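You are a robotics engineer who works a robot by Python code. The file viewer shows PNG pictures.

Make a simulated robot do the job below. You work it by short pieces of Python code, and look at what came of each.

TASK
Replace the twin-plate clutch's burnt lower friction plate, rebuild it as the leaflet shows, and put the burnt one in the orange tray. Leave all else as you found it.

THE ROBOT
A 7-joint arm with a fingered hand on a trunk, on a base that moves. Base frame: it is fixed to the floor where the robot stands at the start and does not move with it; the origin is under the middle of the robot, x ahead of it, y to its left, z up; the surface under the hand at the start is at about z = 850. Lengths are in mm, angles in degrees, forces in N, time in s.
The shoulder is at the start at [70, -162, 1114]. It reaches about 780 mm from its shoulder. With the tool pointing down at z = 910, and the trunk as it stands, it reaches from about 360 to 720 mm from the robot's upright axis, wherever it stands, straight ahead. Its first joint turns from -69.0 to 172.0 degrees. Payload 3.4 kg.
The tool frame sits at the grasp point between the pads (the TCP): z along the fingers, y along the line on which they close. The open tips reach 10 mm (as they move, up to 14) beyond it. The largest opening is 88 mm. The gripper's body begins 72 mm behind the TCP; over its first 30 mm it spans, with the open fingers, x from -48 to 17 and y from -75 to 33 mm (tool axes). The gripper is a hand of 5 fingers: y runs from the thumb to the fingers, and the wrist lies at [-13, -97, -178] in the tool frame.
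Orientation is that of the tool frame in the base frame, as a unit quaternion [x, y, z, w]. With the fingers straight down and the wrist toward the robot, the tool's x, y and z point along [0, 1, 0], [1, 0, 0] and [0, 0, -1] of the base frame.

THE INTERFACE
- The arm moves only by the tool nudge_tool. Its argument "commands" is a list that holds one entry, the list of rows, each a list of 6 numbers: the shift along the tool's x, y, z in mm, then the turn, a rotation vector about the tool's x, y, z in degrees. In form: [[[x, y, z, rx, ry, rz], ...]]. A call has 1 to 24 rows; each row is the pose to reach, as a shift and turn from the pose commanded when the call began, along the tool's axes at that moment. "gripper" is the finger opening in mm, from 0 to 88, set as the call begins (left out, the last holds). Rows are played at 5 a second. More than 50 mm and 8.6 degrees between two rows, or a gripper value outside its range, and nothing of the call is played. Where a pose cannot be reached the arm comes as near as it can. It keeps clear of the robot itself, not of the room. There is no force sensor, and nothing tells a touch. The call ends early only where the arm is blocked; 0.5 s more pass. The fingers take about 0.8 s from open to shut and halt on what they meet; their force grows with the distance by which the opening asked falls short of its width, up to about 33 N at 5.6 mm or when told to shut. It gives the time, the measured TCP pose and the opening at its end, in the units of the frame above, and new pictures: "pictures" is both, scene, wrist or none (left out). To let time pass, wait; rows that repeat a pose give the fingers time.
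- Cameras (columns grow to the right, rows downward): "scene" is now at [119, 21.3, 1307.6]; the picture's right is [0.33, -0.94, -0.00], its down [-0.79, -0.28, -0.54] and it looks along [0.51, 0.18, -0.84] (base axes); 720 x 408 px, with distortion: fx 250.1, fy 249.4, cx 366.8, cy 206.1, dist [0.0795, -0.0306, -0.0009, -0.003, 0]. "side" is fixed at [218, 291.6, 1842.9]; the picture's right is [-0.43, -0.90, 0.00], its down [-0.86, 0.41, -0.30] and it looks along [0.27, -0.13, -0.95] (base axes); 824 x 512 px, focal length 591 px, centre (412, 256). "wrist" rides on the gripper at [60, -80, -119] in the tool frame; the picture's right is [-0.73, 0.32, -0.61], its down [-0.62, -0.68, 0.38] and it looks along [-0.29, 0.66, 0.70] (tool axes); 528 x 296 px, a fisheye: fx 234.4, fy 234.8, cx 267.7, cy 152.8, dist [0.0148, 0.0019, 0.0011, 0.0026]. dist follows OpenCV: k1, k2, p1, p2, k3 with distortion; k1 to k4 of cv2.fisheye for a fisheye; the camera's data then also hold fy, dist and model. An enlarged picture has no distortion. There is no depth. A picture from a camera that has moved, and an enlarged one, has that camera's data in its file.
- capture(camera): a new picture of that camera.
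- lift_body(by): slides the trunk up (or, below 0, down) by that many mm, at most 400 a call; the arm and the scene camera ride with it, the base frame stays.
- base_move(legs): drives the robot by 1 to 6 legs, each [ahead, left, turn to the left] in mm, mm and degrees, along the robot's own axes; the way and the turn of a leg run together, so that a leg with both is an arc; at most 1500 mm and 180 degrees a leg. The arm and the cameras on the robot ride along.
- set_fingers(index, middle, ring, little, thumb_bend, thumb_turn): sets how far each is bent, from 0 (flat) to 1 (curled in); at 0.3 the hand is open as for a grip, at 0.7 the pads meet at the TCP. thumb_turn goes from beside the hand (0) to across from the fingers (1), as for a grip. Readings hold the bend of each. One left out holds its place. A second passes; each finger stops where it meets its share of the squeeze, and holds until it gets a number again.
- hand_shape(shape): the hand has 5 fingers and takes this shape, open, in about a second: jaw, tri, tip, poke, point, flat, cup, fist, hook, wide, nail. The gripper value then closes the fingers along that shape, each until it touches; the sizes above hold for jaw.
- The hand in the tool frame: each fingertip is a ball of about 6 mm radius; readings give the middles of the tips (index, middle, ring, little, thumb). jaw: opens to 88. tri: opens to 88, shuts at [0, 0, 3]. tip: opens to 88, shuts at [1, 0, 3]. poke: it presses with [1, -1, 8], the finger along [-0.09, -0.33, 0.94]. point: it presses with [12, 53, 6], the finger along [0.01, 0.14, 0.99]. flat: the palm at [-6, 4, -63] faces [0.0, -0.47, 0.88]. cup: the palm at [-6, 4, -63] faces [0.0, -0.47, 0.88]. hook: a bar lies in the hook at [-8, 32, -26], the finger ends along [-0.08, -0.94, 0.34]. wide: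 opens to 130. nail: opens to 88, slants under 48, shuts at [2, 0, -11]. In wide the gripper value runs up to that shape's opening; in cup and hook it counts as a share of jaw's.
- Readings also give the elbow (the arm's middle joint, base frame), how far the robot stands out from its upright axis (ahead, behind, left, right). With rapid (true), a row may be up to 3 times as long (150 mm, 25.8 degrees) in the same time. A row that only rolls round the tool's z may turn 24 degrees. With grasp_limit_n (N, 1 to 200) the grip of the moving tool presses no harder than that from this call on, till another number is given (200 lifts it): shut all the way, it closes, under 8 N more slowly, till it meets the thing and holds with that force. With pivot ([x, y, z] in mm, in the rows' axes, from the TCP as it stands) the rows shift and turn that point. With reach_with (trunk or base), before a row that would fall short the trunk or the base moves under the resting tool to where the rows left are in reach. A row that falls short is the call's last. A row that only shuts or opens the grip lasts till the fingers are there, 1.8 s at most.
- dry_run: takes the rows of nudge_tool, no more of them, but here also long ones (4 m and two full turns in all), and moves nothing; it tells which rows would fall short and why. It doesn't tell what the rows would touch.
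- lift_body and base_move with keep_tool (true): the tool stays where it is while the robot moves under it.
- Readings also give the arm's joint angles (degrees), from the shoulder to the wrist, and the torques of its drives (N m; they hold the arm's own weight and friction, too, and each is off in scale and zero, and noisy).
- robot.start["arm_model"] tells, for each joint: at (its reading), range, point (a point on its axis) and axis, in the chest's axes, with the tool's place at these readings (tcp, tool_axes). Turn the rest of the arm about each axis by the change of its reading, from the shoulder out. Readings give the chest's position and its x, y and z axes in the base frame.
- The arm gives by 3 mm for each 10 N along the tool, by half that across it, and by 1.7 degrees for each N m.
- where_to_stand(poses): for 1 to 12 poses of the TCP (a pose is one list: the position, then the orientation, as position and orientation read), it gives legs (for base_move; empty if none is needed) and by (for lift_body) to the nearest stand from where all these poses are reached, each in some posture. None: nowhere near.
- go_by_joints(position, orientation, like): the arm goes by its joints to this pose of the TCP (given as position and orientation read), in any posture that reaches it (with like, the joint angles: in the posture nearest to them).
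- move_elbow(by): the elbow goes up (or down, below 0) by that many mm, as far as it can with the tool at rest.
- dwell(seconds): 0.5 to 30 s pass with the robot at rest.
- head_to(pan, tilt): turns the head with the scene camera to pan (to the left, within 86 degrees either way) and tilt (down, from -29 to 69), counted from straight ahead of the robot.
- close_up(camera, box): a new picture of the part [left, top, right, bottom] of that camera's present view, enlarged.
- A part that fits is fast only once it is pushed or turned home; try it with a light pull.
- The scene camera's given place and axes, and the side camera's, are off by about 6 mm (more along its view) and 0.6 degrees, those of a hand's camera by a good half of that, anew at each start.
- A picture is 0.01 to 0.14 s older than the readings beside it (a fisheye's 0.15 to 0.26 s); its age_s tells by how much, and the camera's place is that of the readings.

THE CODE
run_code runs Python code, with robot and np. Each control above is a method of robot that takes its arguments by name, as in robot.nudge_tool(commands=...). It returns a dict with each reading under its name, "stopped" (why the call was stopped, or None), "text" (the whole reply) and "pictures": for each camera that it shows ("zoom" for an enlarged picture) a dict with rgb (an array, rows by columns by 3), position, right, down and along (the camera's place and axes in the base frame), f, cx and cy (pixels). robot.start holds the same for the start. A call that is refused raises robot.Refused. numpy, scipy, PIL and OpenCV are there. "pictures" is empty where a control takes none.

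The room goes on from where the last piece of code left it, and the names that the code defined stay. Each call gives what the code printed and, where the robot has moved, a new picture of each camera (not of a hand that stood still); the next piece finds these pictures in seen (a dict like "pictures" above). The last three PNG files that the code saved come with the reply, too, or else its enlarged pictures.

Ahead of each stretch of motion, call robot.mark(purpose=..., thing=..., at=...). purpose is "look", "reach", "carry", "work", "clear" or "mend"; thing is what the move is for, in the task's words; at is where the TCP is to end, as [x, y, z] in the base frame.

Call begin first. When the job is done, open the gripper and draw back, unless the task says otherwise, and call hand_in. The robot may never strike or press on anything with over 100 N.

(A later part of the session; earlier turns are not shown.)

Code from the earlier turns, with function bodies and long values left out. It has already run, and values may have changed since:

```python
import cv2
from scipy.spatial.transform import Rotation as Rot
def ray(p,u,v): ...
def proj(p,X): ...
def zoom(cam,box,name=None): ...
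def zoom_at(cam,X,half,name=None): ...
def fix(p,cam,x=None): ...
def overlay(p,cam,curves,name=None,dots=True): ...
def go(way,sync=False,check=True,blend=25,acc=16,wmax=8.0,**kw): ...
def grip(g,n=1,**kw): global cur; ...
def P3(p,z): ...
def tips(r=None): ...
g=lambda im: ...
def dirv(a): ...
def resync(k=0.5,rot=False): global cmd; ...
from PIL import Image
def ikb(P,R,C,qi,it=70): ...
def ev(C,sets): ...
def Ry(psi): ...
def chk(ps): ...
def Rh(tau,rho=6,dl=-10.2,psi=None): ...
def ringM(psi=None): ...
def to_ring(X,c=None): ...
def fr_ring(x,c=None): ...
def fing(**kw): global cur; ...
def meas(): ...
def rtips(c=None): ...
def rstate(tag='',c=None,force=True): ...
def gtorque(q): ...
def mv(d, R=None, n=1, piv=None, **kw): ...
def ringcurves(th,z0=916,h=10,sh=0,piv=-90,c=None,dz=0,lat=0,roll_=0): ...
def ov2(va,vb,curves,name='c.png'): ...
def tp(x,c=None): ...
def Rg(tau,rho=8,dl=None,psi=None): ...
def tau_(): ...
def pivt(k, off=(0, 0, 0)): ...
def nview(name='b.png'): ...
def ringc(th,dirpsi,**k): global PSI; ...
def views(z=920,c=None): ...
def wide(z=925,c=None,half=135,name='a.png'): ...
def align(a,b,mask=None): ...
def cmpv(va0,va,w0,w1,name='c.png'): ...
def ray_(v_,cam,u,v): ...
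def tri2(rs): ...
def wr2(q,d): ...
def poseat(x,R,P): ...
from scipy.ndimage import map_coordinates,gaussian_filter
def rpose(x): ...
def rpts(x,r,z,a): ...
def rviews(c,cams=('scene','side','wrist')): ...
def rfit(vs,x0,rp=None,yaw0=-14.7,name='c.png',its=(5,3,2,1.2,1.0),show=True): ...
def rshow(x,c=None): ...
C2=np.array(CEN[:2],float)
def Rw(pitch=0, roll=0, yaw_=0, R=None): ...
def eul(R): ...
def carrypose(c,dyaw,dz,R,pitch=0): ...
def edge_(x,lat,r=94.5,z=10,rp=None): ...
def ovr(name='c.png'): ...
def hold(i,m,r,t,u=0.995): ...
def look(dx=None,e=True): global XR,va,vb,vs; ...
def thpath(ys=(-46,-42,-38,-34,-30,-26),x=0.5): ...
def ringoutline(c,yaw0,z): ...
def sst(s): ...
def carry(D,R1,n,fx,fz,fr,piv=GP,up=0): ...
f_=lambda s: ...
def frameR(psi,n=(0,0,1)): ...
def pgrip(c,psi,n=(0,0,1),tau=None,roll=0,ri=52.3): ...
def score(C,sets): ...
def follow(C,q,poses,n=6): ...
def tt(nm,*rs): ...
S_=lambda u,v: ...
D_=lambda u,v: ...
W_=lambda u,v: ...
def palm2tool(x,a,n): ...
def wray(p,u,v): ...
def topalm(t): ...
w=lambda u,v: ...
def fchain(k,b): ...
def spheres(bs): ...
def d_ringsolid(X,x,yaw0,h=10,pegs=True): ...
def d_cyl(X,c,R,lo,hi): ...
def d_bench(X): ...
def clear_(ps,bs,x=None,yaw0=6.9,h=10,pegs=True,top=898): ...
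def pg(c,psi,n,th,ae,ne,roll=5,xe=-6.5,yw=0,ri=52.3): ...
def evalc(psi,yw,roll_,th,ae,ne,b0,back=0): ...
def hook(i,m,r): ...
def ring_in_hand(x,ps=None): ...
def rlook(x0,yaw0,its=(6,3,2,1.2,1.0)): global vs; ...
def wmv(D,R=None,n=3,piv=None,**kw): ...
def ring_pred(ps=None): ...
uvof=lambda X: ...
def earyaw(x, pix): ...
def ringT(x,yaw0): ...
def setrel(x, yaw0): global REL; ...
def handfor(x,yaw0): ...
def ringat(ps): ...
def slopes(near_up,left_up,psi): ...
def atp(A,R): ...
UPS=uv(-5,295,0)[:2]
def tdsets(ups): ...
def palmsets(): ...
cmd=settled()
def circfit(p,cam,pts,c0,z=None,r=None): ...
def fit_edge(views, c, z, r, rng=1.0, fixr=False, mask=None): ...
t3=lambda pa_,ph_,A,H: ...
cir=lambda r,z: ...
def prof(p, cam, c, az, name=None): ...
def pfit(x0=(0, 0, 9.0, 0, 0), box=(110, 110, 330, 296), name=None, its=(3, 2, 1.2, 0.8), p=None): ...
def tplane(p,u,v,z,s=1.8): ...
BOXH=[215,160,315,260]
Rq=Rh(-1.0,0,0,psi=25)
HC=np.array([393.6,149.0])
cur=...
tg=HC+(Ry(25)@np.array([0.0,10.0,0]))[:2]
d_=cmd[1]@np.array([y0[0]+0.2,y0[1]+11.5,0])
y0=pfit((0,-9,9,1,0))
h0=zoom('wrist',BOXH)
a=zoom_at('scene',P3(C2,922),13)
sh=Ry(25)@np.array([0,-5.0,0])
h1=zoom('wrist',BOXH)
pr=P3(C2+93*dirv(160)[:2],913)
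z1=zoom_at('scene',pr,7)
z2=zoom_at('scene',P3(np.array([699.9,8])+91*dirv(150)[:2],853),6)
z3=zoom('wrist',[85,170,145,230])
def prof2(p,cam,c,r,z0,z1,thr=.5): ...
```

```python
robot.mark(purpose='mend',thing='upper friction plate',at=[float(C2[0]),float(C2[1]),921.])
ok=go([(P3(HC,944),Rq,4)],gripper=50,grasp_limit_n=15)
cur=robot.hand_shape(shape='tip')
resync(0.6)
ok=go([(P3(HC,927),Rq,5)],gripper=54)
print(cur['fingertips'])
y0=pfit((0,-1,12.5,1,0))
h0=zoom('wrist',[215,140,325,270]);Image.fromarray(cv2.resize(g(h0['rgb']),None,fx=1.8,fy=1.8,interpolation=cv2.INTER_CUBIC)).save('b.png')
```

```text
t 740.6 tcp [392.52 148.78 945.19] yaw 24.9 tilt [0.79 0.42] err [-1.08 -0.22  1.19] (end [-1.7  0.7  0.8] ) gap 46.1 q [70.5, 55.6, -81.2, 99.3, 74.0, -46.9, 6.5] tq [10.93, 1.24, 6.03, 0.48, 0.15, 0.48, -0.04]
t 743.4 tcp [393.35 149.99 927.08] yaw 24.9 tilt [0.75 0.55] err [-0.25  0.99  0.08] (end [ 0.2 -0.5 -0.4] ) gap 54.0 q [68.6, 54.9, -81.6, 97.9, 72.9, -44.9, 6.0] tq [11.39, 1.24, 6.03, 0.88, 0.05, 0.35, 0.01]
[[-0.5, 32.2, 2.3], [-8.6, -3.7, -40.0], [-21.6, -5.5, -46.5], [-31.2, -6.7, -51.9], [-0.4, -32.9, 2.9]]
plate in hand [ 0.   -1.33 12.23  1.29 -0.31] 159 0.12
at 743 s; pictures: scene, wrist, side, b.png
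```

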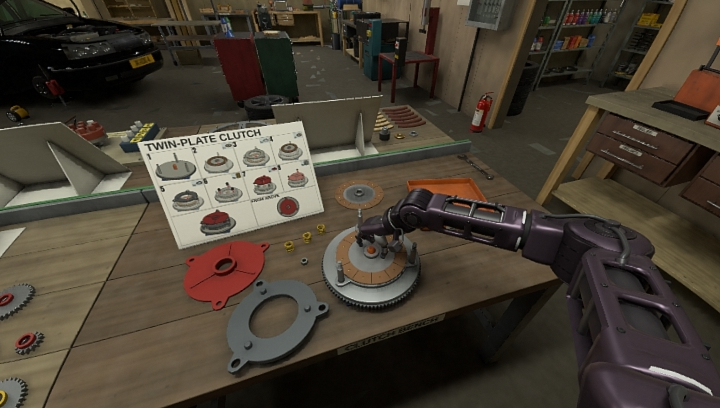

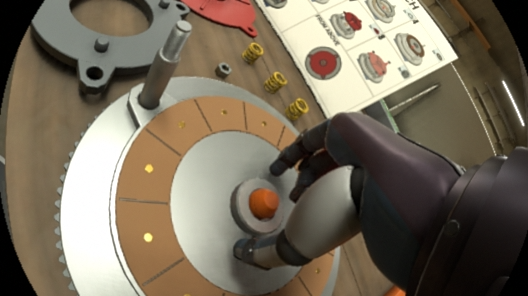

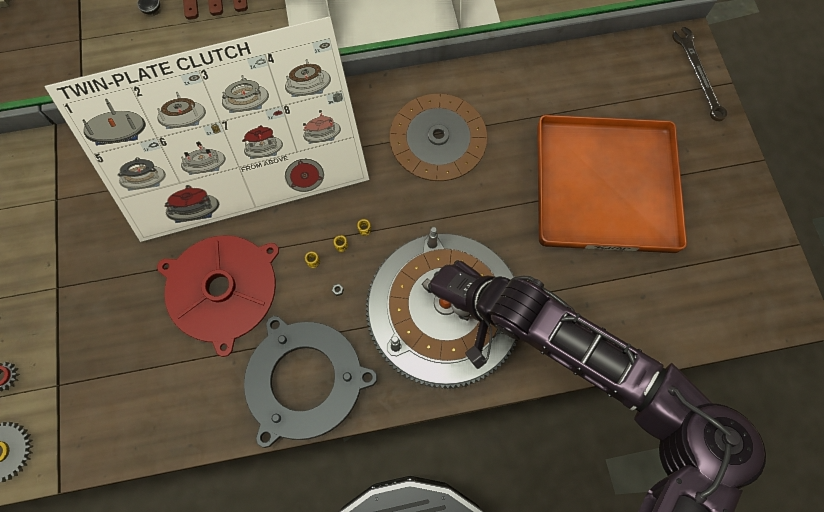

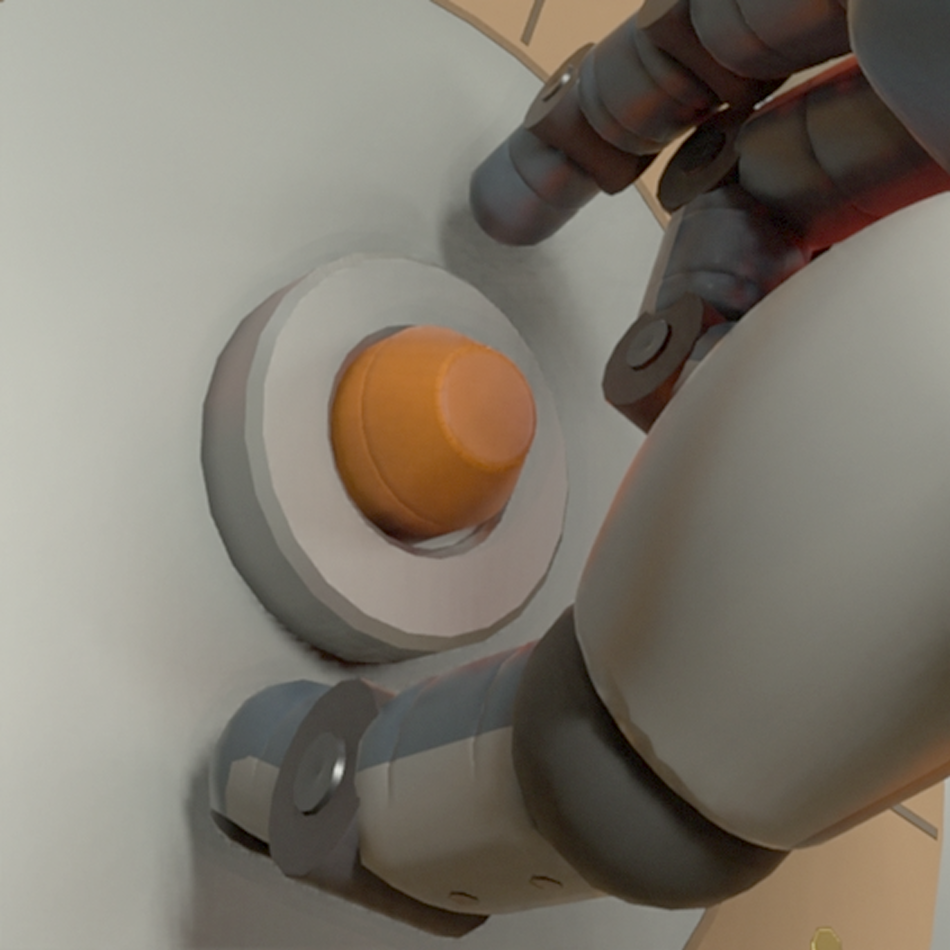

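```python
ok=go([(cmd[0]+[0,0,-5.6],Rh(0.7,0,0,psi=25),3)])
grip(15,4,grasp_limit_n=15);print((tips()[[0,4]]-P3(C2,0)).round(1))
y0=pfit((0,-1,9,0,0));h0=zoom('wrist',BOXH);a0=zoom_at('scene',P3(C2,922),13)
robot.mark(purpose='carry',thing='upper friction plate',at=[float(UPS[0]),float(UPS[1]),863.])
ok=go([(cmd[0]+[0,0,13],cmd[1],3)],acc=3);print(cur['finger_gap'],[cur['fingertips'][j] for j in(0,4)])
y1=pfit(y0);h1=zoom('wrist',BOXH);a1=zoom_at('scene',P3(C2,922),13)
Image.fromarray(np.hstack([g(h['rgb']) for h in(h0,h1)])).save('b.png');Image.fromarray(np.hstack([g(h['rgb']) for h in(a0,a1)])).save('a.png')
```

```text
t 744.3 tcp [394.82 148.64 923.18] yaw 25.0 tilt [-0.24 -0.07] err [ 1.22 -0.36  1.78] (end [-0.8  1.3  0.5] ) gap 53.9 q [68.7, 53.9, -81.9, 96.8, 72.9, -45.9, 5.9] tq [8.78, 0.78, 4.45, 0.22, 0.05, 0.06, -0.02]
t 745.9 tcp [395.52 149.32 923.52] yaw 25.0 tilt [-0.15 -0.01] err [1.92 0.32 2.12] (end [-0.2  2.7  0.3] ) gap 31.5 q [68.7, 53.9, -81.8, 96.8, 72.9, -45.9, 5.9] tq [8.49, 1.88, 3.84, 0.16, 0.11, -0.28, -0.12]
tips [[-0.2, 21.9, 2.5], [-8.1, -3.5, -46.9], [-19.8, -5.6, -51.7], [-30.2, -5.7, -57.0], [0.5, -24.1, 3.3]]
[[ 21.3   8.7 921. ]
 [-20.7 -10.2 920.3]]
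plate in hand [-1.04 -2.91  8.78  0.23 -0.22] 159 0.11
t 747.4 tcp [394.02 150.28 938.86] yaw 25.1 tilt [-0.21 -0.12] err [0.42 1.28 4.46] (end [-0.3  1.8  3.6] ) gap 20.0 q [70.1, 54.5, -81.1, 98.1, 73.8, -47.9, 6.2] tq [8.7, 3.15, 3.65, 0.17, -0.07, -0.54, -0.1]
20.0 [[1.9, 6.9, 0.6], [1.9, -7.0, -1.4]]
plate in hand [  0.8   -5.21   1.8   -2.85 -12.53] 123 0.12
at 747 s; pictures: scene, wrist, side, b.png, a.png
```

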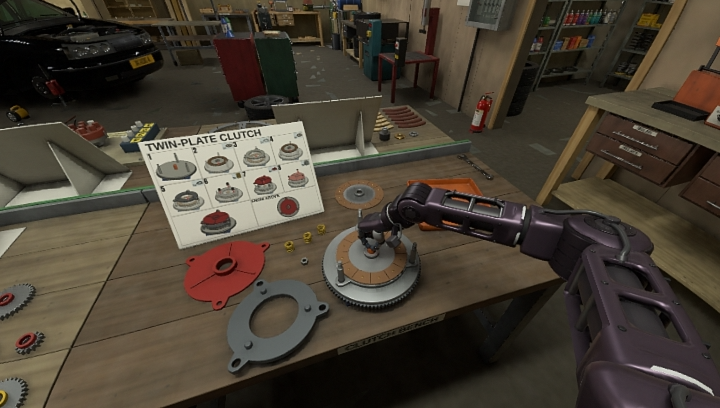

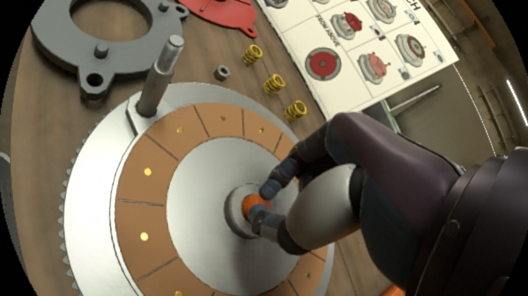

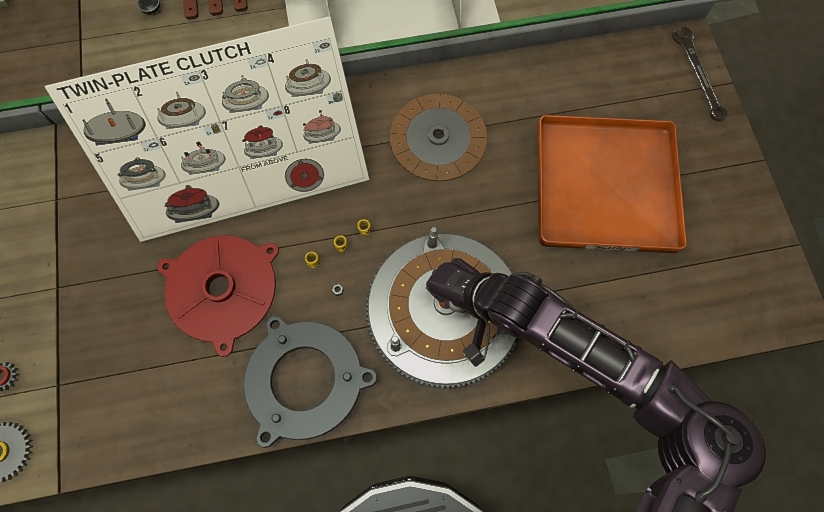

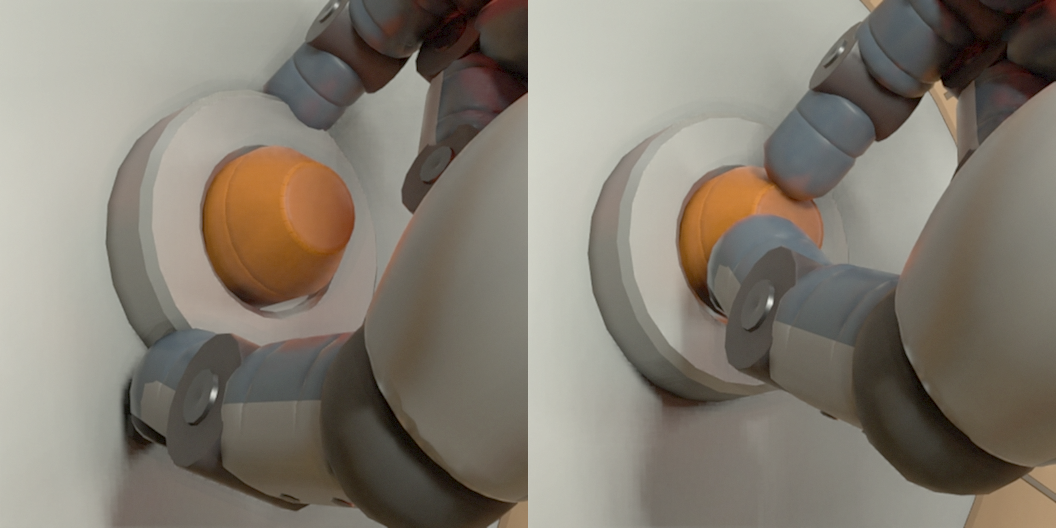

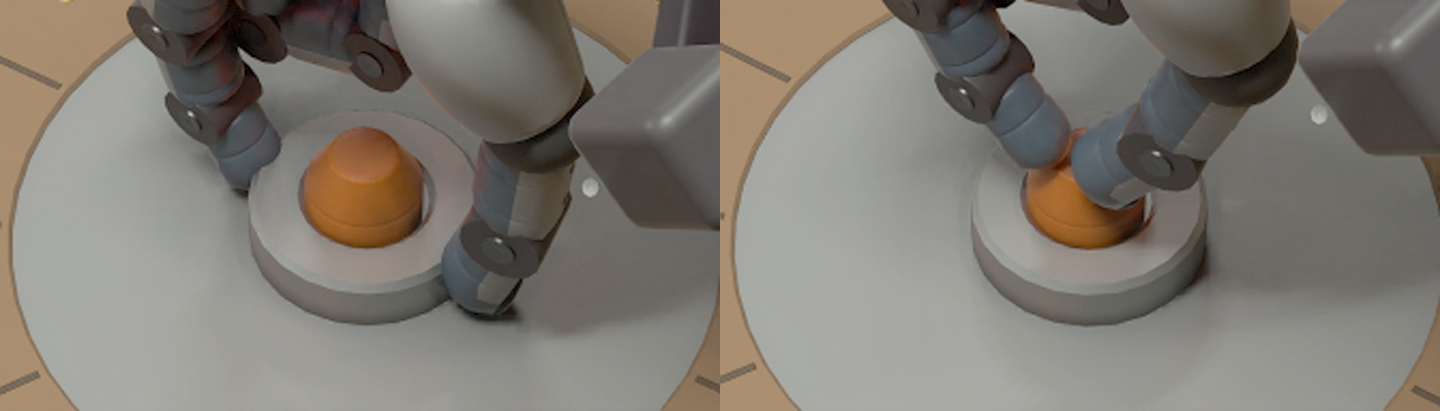

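```python
HP=45.0
def hM(): return np.array([dirv(HP),dirv(HP+90),[0,0,1.]]).T   # radial out, left, up
def toH(X,c=None): return (np.array(X)-P3(C2 if c is None else c,0))@hM()
def frH(x,c=None): return P3(C2 if c is None else c,0)+hM()@np.array(x,float)
def RH(tau,roll=0,yw=0):
    # roll>0 lowers the index side
    return Rot.from_rotvec(np.radians(-roll)*dirv(HP)).as_matrix()@Ry(HP+yw)@Rot.from_euler('X',tau,degrees=True).as_matrix()
def hmv(d,R=None,n=2,piv=None,**kw): return mv(ringM().T@(hM()@np.array(d,float)),R,n,piv,**kw)
def hst(tag='',c=None):
    pm,Rm=meas();t_=toH(pm+np.array(cur['fingertips'])@Rm.T,c)
    print(tag,'t',cur['time'],'err',((pm-cmd[0])@hM()).round(1),'bend',cur['bend'],'tq',cur['joint torques'][:6]);print('   tips',[t_[k].round(1).tolist() for k in(0,1,2,4)],'tool',[cur['fingertips'][k] for k in(0,1,2,4)]);return t_
R_=RH(10);HK=np.array([-22,-1.5,-7.2])
print('y axis',(R_[:,1]@hM()).round(2),'z axis',(R_[:,2]@hM()).round(2),'x axis rolled',(RH(10,8)[:,0]@hM()).round(2))
Ph=frH([108,-6,945])-R_@HK
print(chk([(P3(HC,965),Ry(30)),(Ph,R_),(Ph-[0,0,28],R_)]))
robot.mark(purpose='mend',thing='upper friction plate (by its rim)',at=[float(x) for x in Ph-[0,0,27]])
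ok=go([(P3(HC,958),Ry(28),10,8),(Ph+[0,0,22],R_,25)],gripper=50,grasp_limit_n=200)
fing(index=0.0,middle=0.0,ring=0.745,little=0.0,thumb_bend=0.1,thumb_turn=0.6)
ok=go([(Ph-[0,0,15],R_,10)])
t_=hst('hover')
a=zoom_at('scene',frH([100,-6,925]),13);Image.fromarray(g(a['rgb'])).save('a.png');b=zoom('wrist',[240,120,360,240]);Image.fromarray(g(b['rgb'])).save('b.png')
```

```text
y axis [ 0.98 -0.   -0.17] z axis [-0.17  0.   -0.98] x axis rolled [ 0.    0.99 -0.14]
ok
t 749.6 tcp [459.8  239.49 958.57] yaw 45.0 tilt [-7.04 -7.04] err [ 0.44  1.91 -1.08] (end [ 0.34  2.63 -1.65] ) gap 48.3 q [78.2, 29.5, -82.3, 73.7, 87.1, -63.0, -17.0] tq [13.97, 0.51, 5.55, 0.62, 0.13, 0.41, 0.02]
750.8 bend [0.06, 0.61, 0.82, 0.73, 0.1, 0.6] tips [[9.8, 74.2, -12.9], [-8.6, 23.2, -6.4], [-22.1, -8.6, -22.9], [49.4, -61.5, -16.6]] None
t 752.2 tcp [458.36 239.67 921.9 ] yaw 45.0 tilt [-6.88 -7.03] err [-1.    2.1  -0.75] (end [-2.46  2.13 -1.85] ) gap 133.7 q [75.3, 29.0, -84.4, 72.0, 86.3, -58.6, -18.4] tq [13.76, -0.02, 5.69, 1.03, 0.17, 0.31, 0.03]
hover t 752.2 err [ 0.3  2.7 -1.3] bend [0.0, 0.13, 0.74, 0.23, 0.02, 0.59] tq [13.76, -0.02, 5.69, 1.03, 0.17, 0.31]
   tips [[192.0, 27.6, 927.6], [183.1, 9.2, 915.5], [107.6, -2.8, 928.0], [50.7, 68.1, 948.2]] tool [[8.8, 81.2, -20.5], [-9.5, 74.5, -7.0], [-21.5, -2.0, -6.4], [49.4, -61.5, -16.6]]
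at 752 s; pictures: scene, wrist, side, a.png, b.png
```

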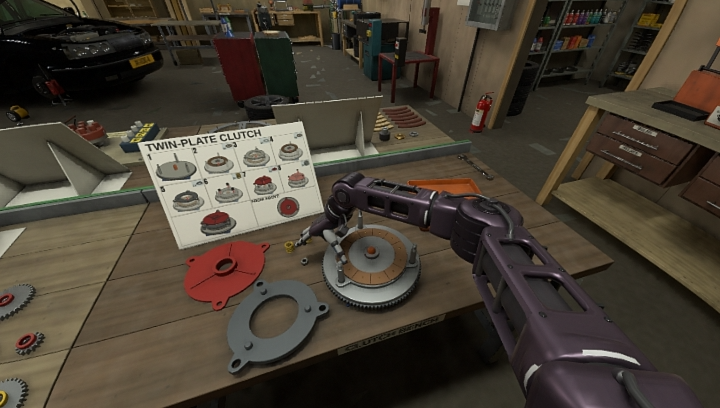

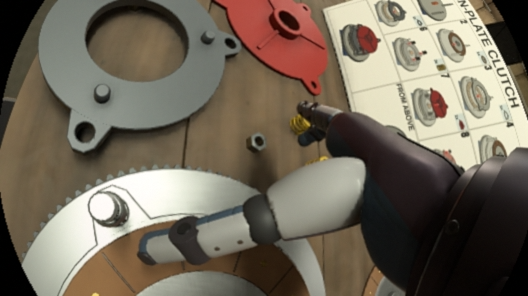

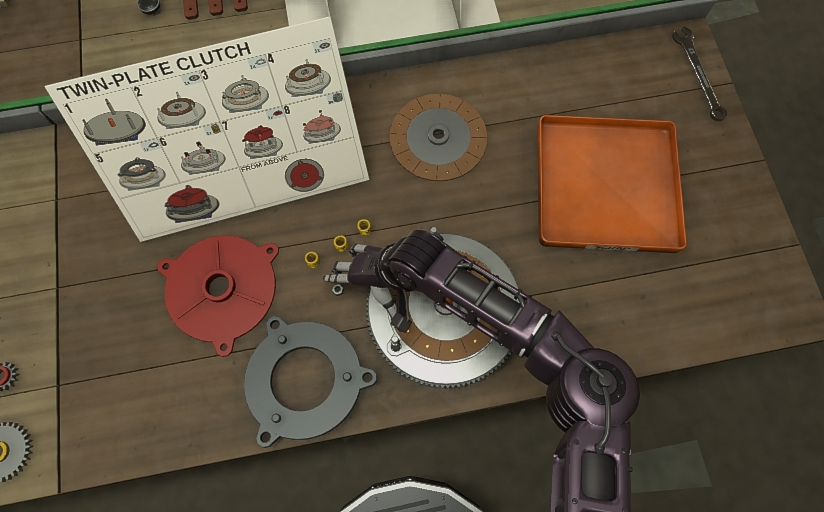

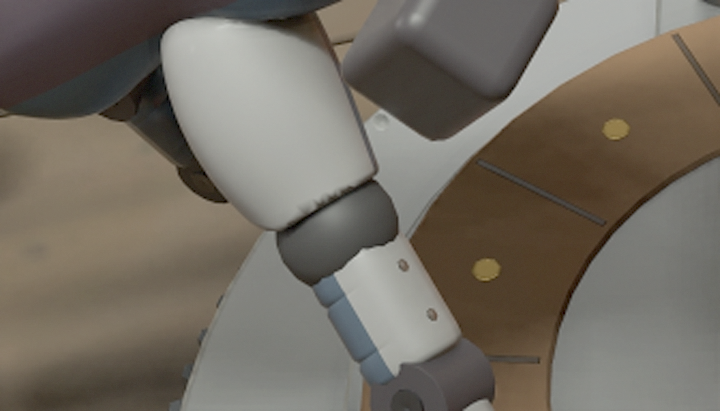

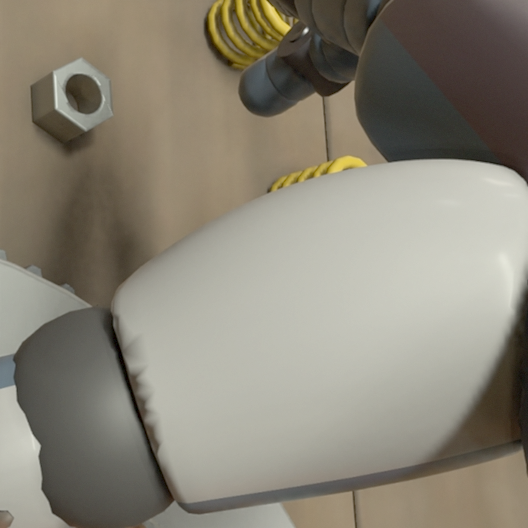

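```python
fing(thumb_bend=0.0,thumb_turn=1.0,index=0.0,middle=0.0,little=0.0)
t_=hst('hover')
def hviews(z=920,c=None,r=98,l=-4):
    a=zoom_at('scene',frH([r,l,z],c),8);Image.fromarray(g(a['rgb'])).save('a.png');b=zoom('wrist',[265,165,325,225]);Image.fromarray(g(b['rgb'])).save('b.png');return a,b
va,vb=hviews(925,r=105)
```

```text
753.1 bend [0.0, 0.0, 0.74, 0.0, 0.0, 0.98] tips [[10.6, 81.9, -21.4], [-8.7, 88.9, -16.2], [-21.5, -2.0, -6.4], [2.9, -65.9, -6.3]] None
hover t 753.1 err [ 0.3  2.7 -1.1] bend [0.0, 0.0, 0.74, 0.0, 0.0, 0.98] tq [13.95, 0.04, 5.6, 0.65, 0.23, 0.31]
   tips [[192.9, 29.4, 928.6], [198.9, 10.1, 922.3], [107.6, -2.8, 928.3], [44.7, 21.6, 939.1]] tool [[10.6, 81.9, -21.4], [-8.7, 88.9, -16.2], [-21.5, -2.0, -6.4], [2.9, -65.9, -6.3]]
at 753 s; pictures: scene, wrist, side, a.png, b.png
```

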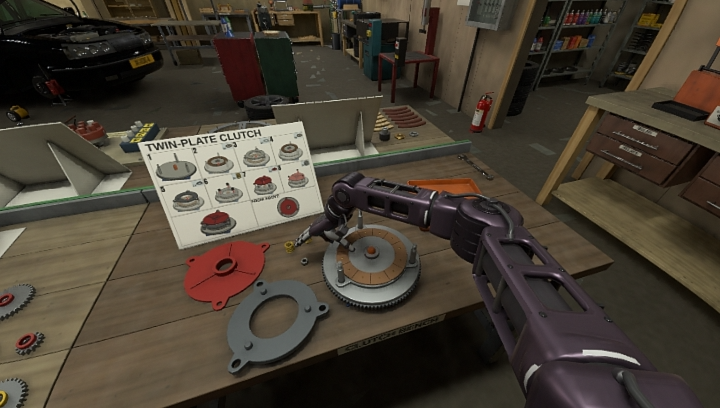

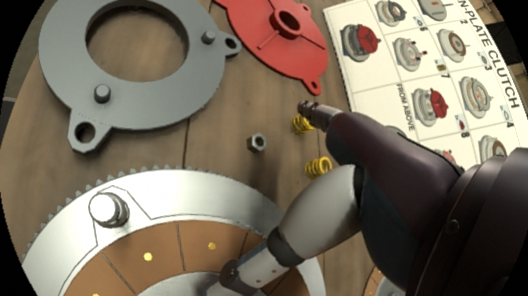

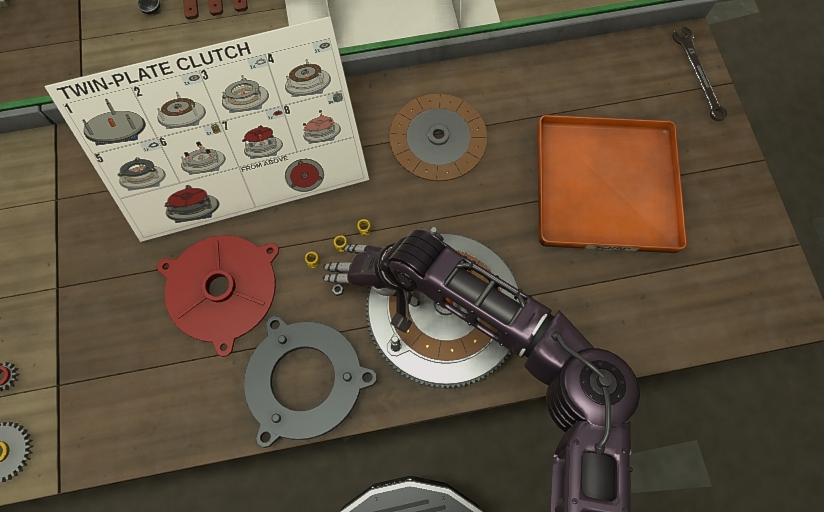

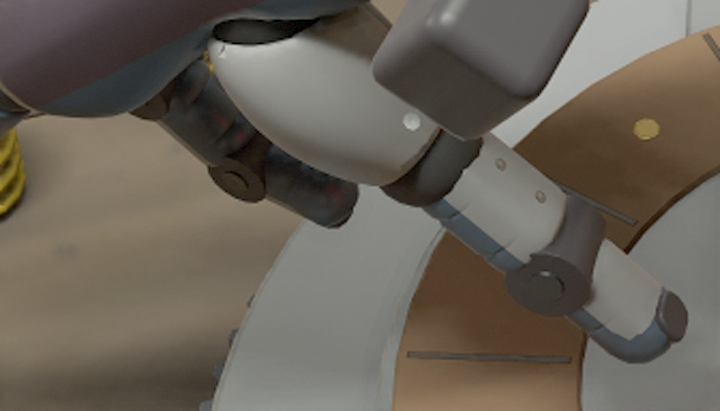

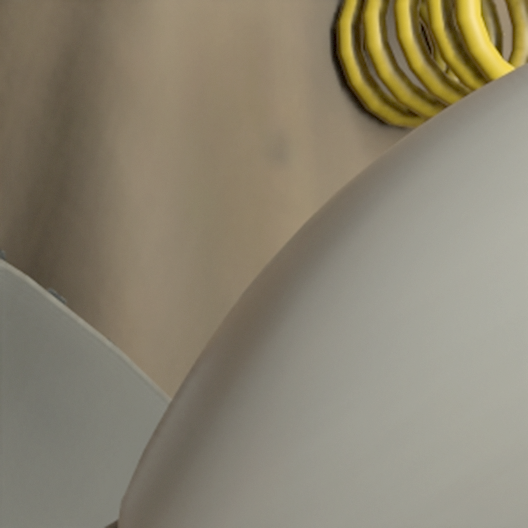

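```python
def lat(p,cam,u,v,l,c=None):
    o,d=ray(fix(p,cam),u,v);o=toH(o,c);d=d@hM();return (o+d*(l-o[1])/d[1]).round(1)
z_=zoom_at('scene',frH([112,-3,928]),4);im=g(z_['rgb']);Image.fromarray(im).save('a.png')
print('ball',lat(va,'scene',332,202,-2.8),'dip',lat(va,'scene',233,183,3.5),'pip',lat(va,'scene',148,102,3.0))
an=np.radians(np.arange(0,100,1.5));cir=lambda r,z:np.c_[C2[0]+r*np.cos(an),C2[1]+r*np.sin(an),np.full(len(an),z)]
Image.fromarray(overlay(dict(va,rgb=g(va['rgb'])),'scene',[cir(90.7,916.3),cir(94.2,911.5),cir(130,898),[tips()[2]]])).save('b.png')
```

```text
ball [107.8  -2.8 928.6] dip [122.7   3.5 936.6] pip [136.1   3.  953. ]
at 753 s; pictures: a.png, b.png
```

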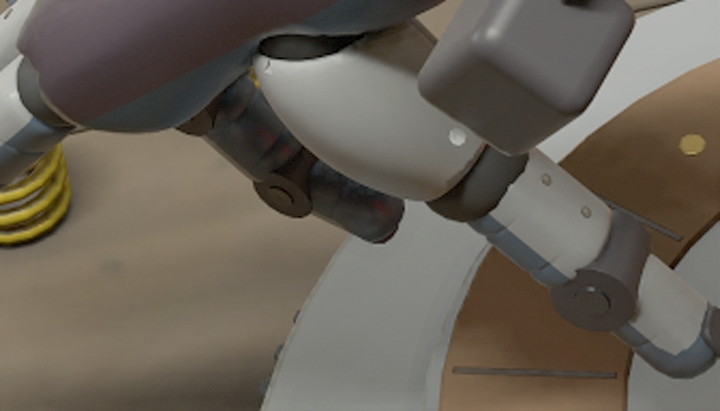

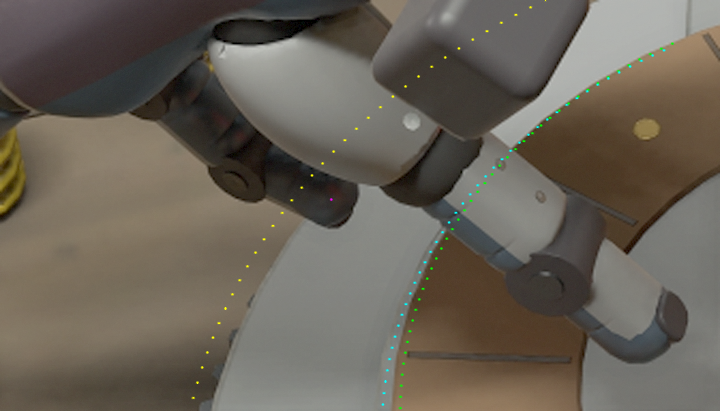

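```python
q_=fix(va,'scene')
for s in(0,10,20,30):
    u=proj(q_,[frH([107.8,-2.8,928.5]),frH([107.8+15*np.cos(np.radians(s)),-3.8,928.5+15*np.sin(np.radians(s))])]);d=u[0]-u[1];print(s,u.round(0).tolist(),np.degrees(np.arctan2(d[1],d[0])).round(1))
im=va['rgb'][120:260,170:400].astype(float);im=np.clip((im/90)**0.7,0,1)*255;Image.fromarray(cv2.resize(im.astype(np.uint8),None,fx=4,fy=4,interpolation=cv2.INTER_CUBIC)).save('a.png')
```

```text
0 [[332.0, 203.0], [252.0, 184.0]] 13.2
10 [[332.0, 203.0], [252.0, 174.0]] 19.6
20 [[332.0, 203.0], [254.0, 165.0]] 25.9
30 [[332.0, 203.0], [258.0, 156.0]] 32.1
at 753 s; pictures: a.png
```

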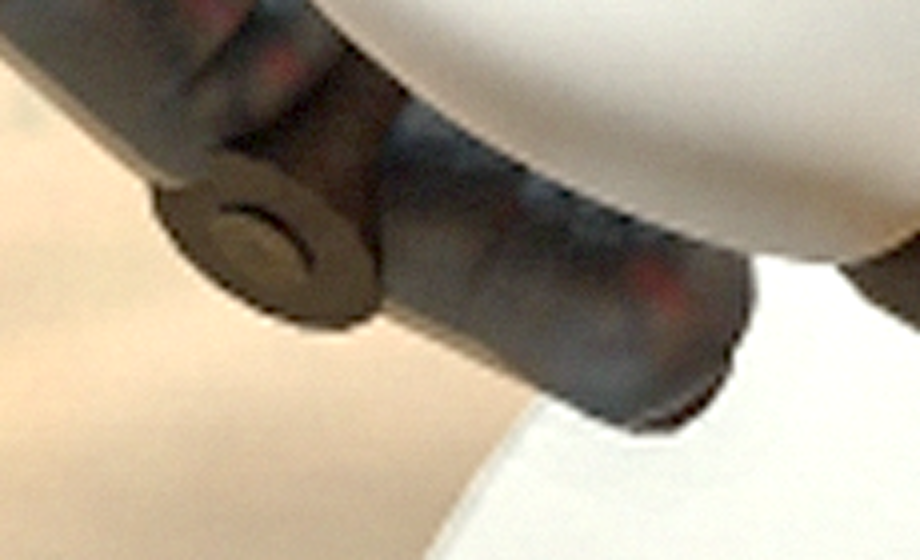

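```python
def big(p,X,cam,half,s,gam=0.7):
    u,v=proj(fix(p,cam),X)[0];im=p['rgb'];H,W=im.shape[:2];u=int(min(max(u,half),W-half));v=int(min(max(v,half),H-half))
    c=im[v-half:v+half,u-half:u+half].astype(float);c=np.clip((c/np.percentile(c,99))**gam,0,1)*255
    return cv2.resize(c.astype(np.uint8),(s,s),interpolation=cv2.INTER_CUBIC)
tp_=tips();ims=[]
for k,cam in((0,'scene'),(4,'scene'),(0,'side'),(0,'wrist')):
    p=zoom_at(cam,tp_[k],8);ims.append(big(p,tp_[k],cam,70 if cam!='wrist' else 110,480))
Image.fromarray(np.vstack([np.hstack(ims[:2]),np.hstack(ims[2:])])).save('a.png')
```

```text
at 753 s; pictures: a.png
```

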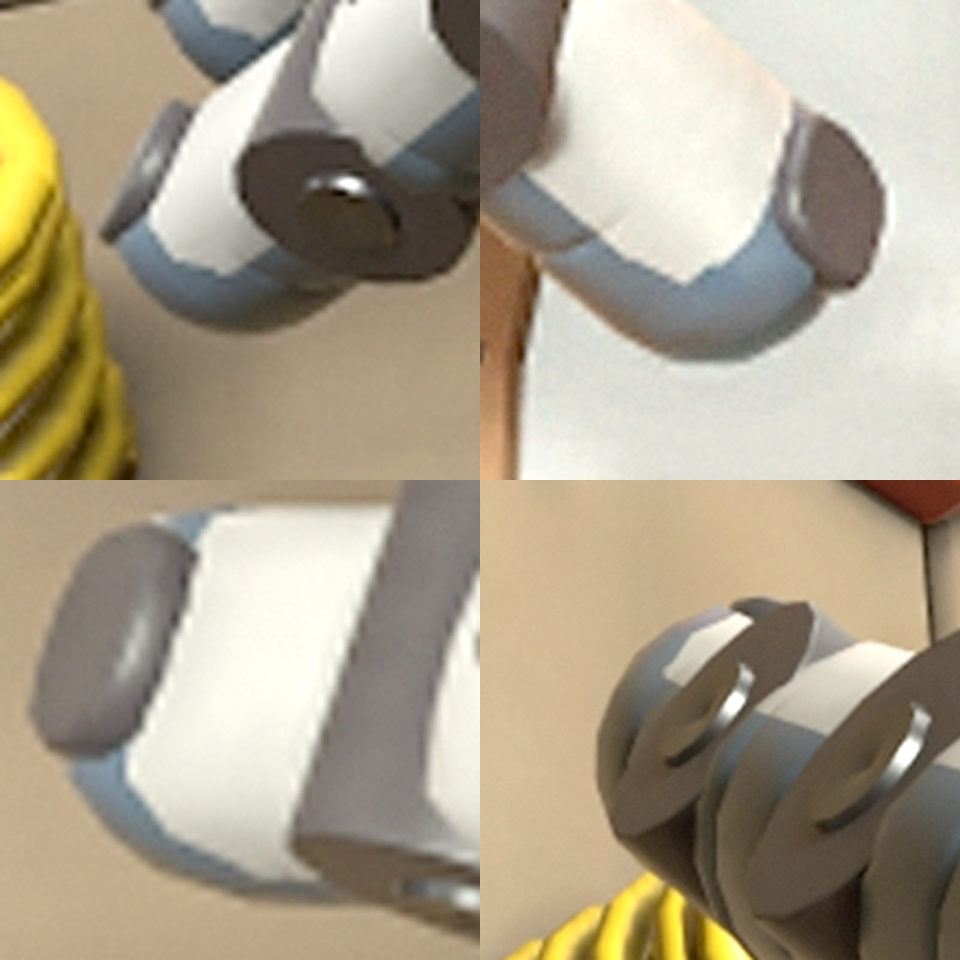

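```python
robot.mark(purpose='reach',thing='upper friction plate (nail under its rim)',at=[float(x) for x in cmd[0]+hM()@[-20,0,-12]])
t_=hst();hmv([99-t_[2,0],-3-t_[2,1],920.3-t_[2,2]],n=3)
t_=hst('near');hmv([95.2-t_[2,0],0,919.6-t_[2,2]],n=2)
t_=hst('touch');hmv([0,0,-3.8],n=2)
t_=hst('down');va,vb=hviews(917,r=97)
Image.fromarray(big(va,frH([97,-3,917]),'scene',110,800)).save('b.png')
```

```text
t 753.1 err [ 0.3  2.7 -1.1] bend [0.0, 0.0, 0.74, 0.0, 0.0, 0.98] tq [13.95, 0.04, 5.6, 0.65, 0.23, 0.31]
   tips [[192.9, 29.4, 928.6], [198.9, 10.1, 922.3], [107.6, -2.8, 928.3], [44.7, 21.6, 939.1]] tool [[10.6, 81.9, -21.4], [-8.7, 88.9, -16.2], [-21.5, -2.0, -6.4], [2.9, -65.9, -6.3]]
near t 754.4 err [ 0.7  0.8 -1.1] bend [0.0, 0.0, 0.74, 0.0, 0.0, 0.97] tq [13.51, 0.3, 5.58, 0.43, 0.27, 0.35]
   tips [[184.6, 27.2, 920.5], [190.6, 7.9, 914.2], [99.4, -5.0, 920.2], [36.7, 18.0, 930.9]] tool [[10.6, 81.9, -21.4], [-8.7, 88.9, -16.2], [-21.5, -2.0, -6.4], [1.5, -65.6, -6.1]]
touch t 755.0 err [ 1.7  1.2 -0.4] bend [0.0, 0.0, 0.74, 0.0, 0.0, 0.97] tq [13.49, 0.34, 5.87, 0.72, 0.21, 0.37]
   tips [[181.5, 27.5, 920.6], [187.5, 8.2, 914.3], [96.2, -4.5, 920.4], [33.5, 18.6, 931.0]] tool [[10.6, 81.9, -21.4], [-8.7, 88.9, -16.2], [-21.5, -2.0, -6.4], [1.5, -65.6, -6.1]]
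down t 755.9 err [ 1.5 -0.  -0.2] bend [0.0, 0.0, 0.74, 0.0, 0.0, 0.97] tq [13.43, 0.59, 5.65, 0.3, 0.23, 0.4]
   tips [[181.2, 26.3, 917.0], [187.2, 7.0, 910.7], [96.0, -5.8, 916.7], [33.3, 17.2, 927.4]] tool [[10.6, 81.9, -21.4], [-8.7, 88.9, -16.2], [-21.5, -2.0, -6.4], [1.5, -65.6, -6.1]]
at 756 s; pictures: scene, wrist, side, a.png, b.png
```

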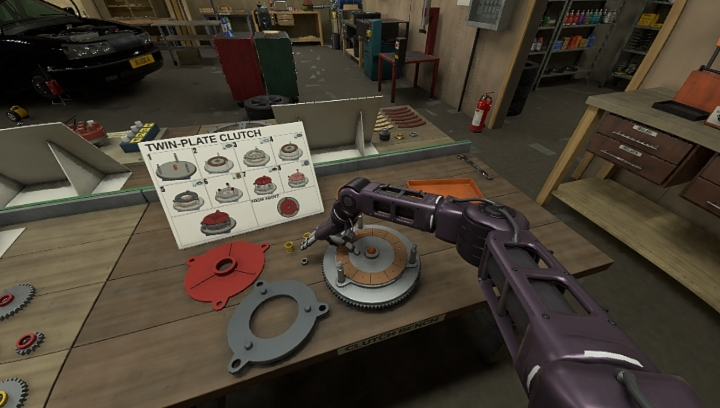

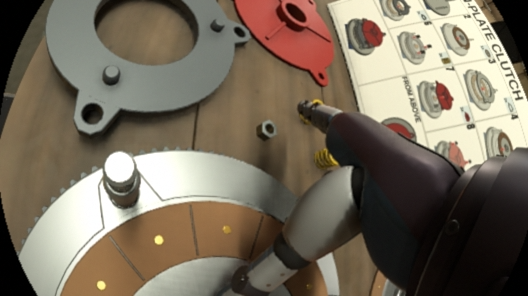

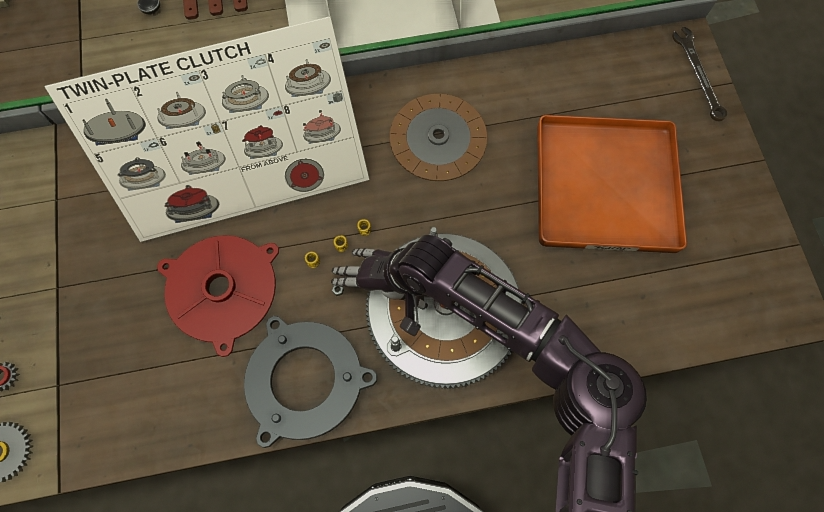

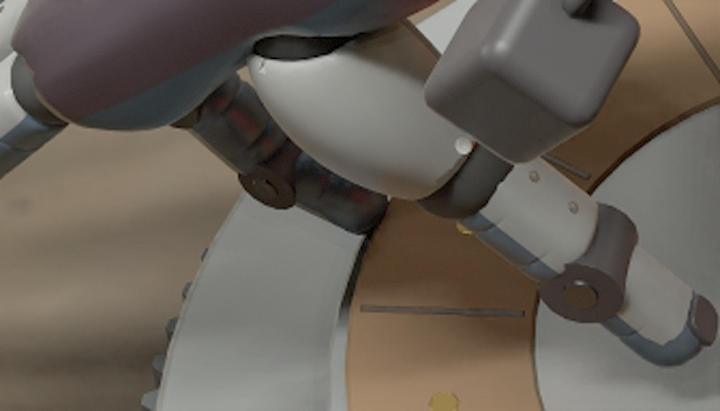

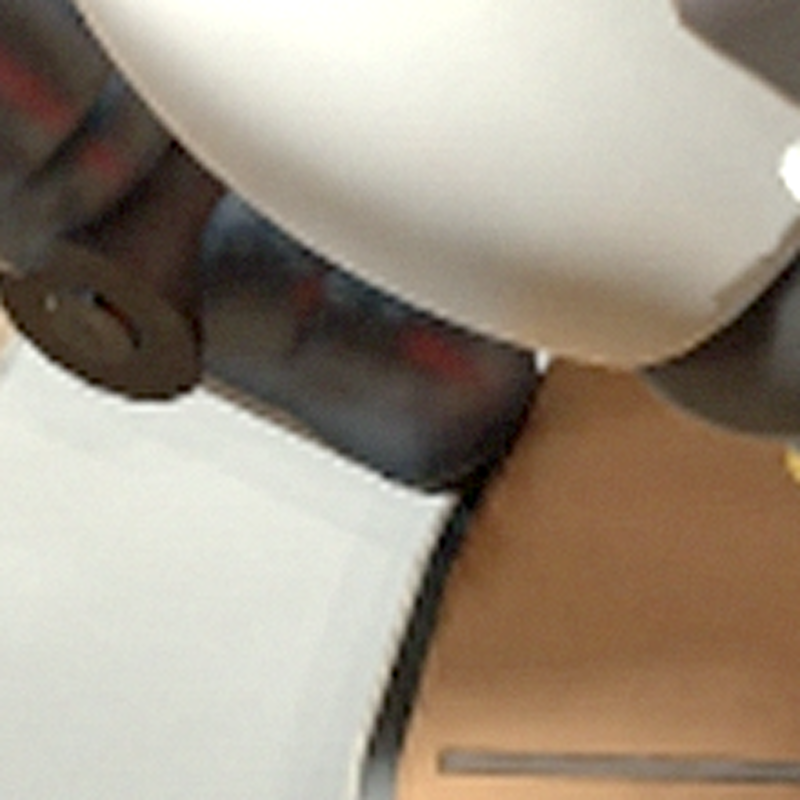

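```python
robot.mark(purpose='work',thing='upper friction plate (nail under its rim)',at=[float(x) for x in cmd[0]+hM()@[-12,0,-4]])
hmv([-2,0,-3.5],n=2);t_=hst('press')
hmv([-9,0,-1],n=4);t_=hst('pull');va,vb=hviews(917,r=97)
Image.fromarray(big(va,frH([97,-3,917]),'scene',110,800)).save('b.png')
```

```text
press t 756.8 err [ 1.1 -0.2  0.8] bend [0.0, 0.0, 0.74, 0.0, 0.0, 0.97] tq [11.67, 0.63, 4.01, 0.54, 0.24, -0.22]
   tips [[178.8, 26.2, 914.6], [184.8, 6.9, 908.3], [94.3, -6.6, 915.4], [30.9, 17.1, 924.8]] tool [[10.6, 81.9, -21.4], [-8.7, 88.9, -16.2], [-22.2, -1.5, -7.6], [1.5, -65.6, -6.1]]
pull t 758.2 err [ 7.3 -0.3  4.5] bend [0.0, 0.0, 0.73, 0.0, 0.0, 0.97] tq [6.63, 4.84, -0.2, -0.77, -0.01, -2.59]
   tips [[175.9, 26.8, 917.7], [182.1, 7.4, 911.7], [91.5, -5.2, 914.5], [28.0, 16.7, 927.0]] tool [[10.6, 81.9, -21.4], [-8.7, 88.9, -16.2], [-20.7, -1.0, -3.9], [1.5, -65.6, -6.1]]
at 758 s; pictures: scene, wrist, side, a.png, b.png
```

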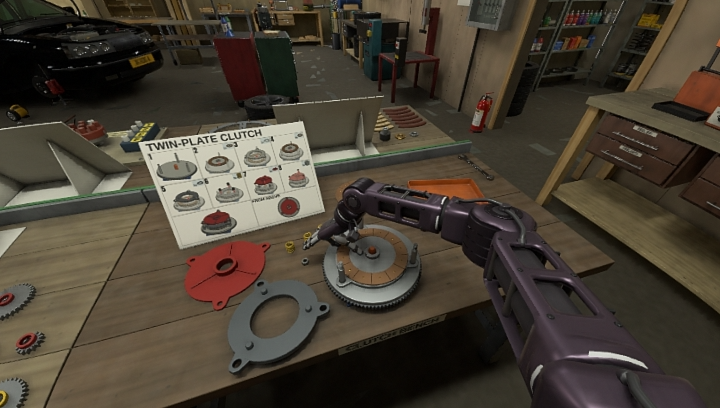

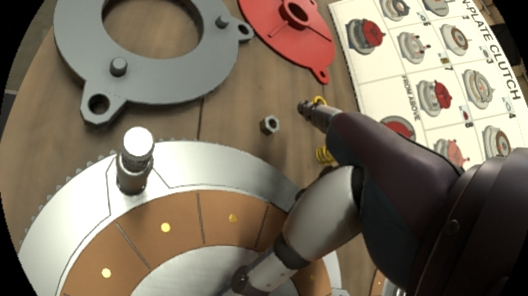

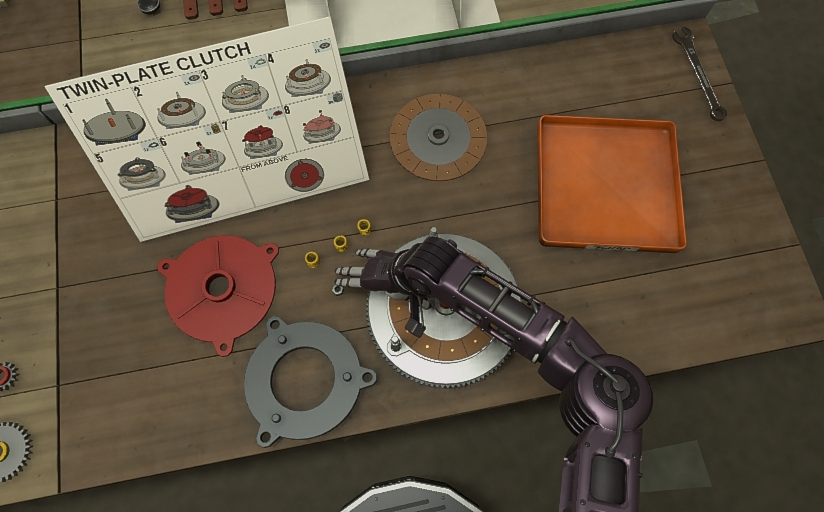

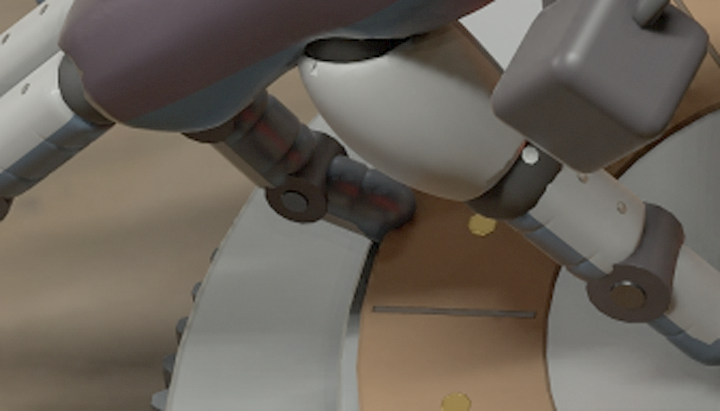

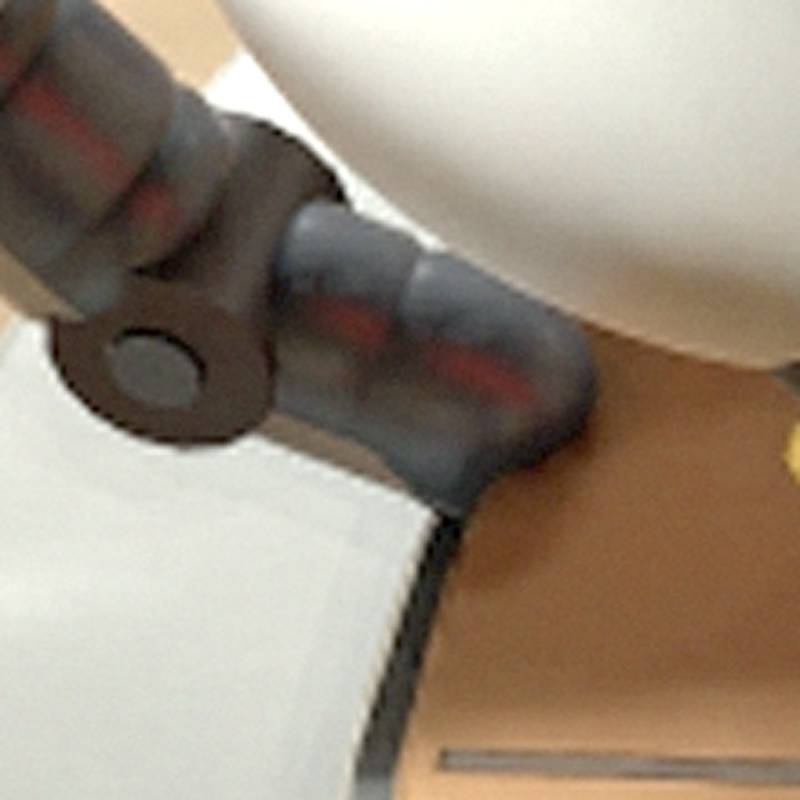

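```python
import inspect, linecache
hst()
print(cur['text'])
s=robot.capture(camera='scene')['pictures']['scene'];w=robot.capture(camera='wrist')['pictures']['wrist'];sd=robot.capture(camera='side')['pictures']['side']
Image.fromarray(s['rgb']).resize((1440,816)).save('s.png');Image.fromarray(w['rgb']).resize((1056,592)).save('w.png');Image.fromarray(sd['rgb']).save('sd.png')
```

```text
t 758.2 err [ 7.3 -0.3  4.5] bend [0.0, 0.0, 0.73, 0.0, 0.0, 0.97] tq [6.63, 4.84, -0.2, -0.77, -0.01, -2.59]
   tips [[175.9, 26.8, 917.7], [182.1, 7.4, 911.7], [91.5, -5.2, 914.5], [28.0, 16.7, 927.0]] tool [[10.6, 81.9, -21.4], [-8.7, 88.9, -16.2], [-20.7, -1.0, -3.9], [1.5, -65.6, -6.1]]
time: 758.2
position: [448.4, 225.7, 910.7]
orientation: [0.378, 0.922, -0.079, -0.026]
finger_gap: 133.0
shape: fingers
bend: [0.0, 0.0, 0.73, 0.0, 0.0, 0.97]
fingertips: [[10.6, 81.9, -21.4], [-8.7, 88.9, -16.2], [-20.7, -1.0, -3.9], [-44.5, 63.4, -30.5], [1.5, -65.6, -6.1]]
joint angles: [73.4, 32.4, -84.0, 74.9, 85.5, -57.0, -19.6]
joint torques: [6.63, 4.84, -0.2, -0.77, -0.01, -2.59, 0.23]
elbow: [166.9, 69.6, 1139.4]
joints allow a turn about the tool's z of: [130.0, -40.0]
trunk travel left (down, up): [-698.0, 242.0]
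robot x, y, heading: [-90.3, 440.9, -13.6]
stands out: [654.0, 261.0, 261.0, 371.0]
chest position: [-84.4, 443.8, 1214.4]
chest axes: [[0.9719, -0.2353, -0.0018], [0.2353, 0.9719, -0.0004], [0.0018, 0.0, 1.0]]
head pan, tilt: [-18.0, 40.0]
at 758 s; pictures: s.png, w.png, sd.png
```

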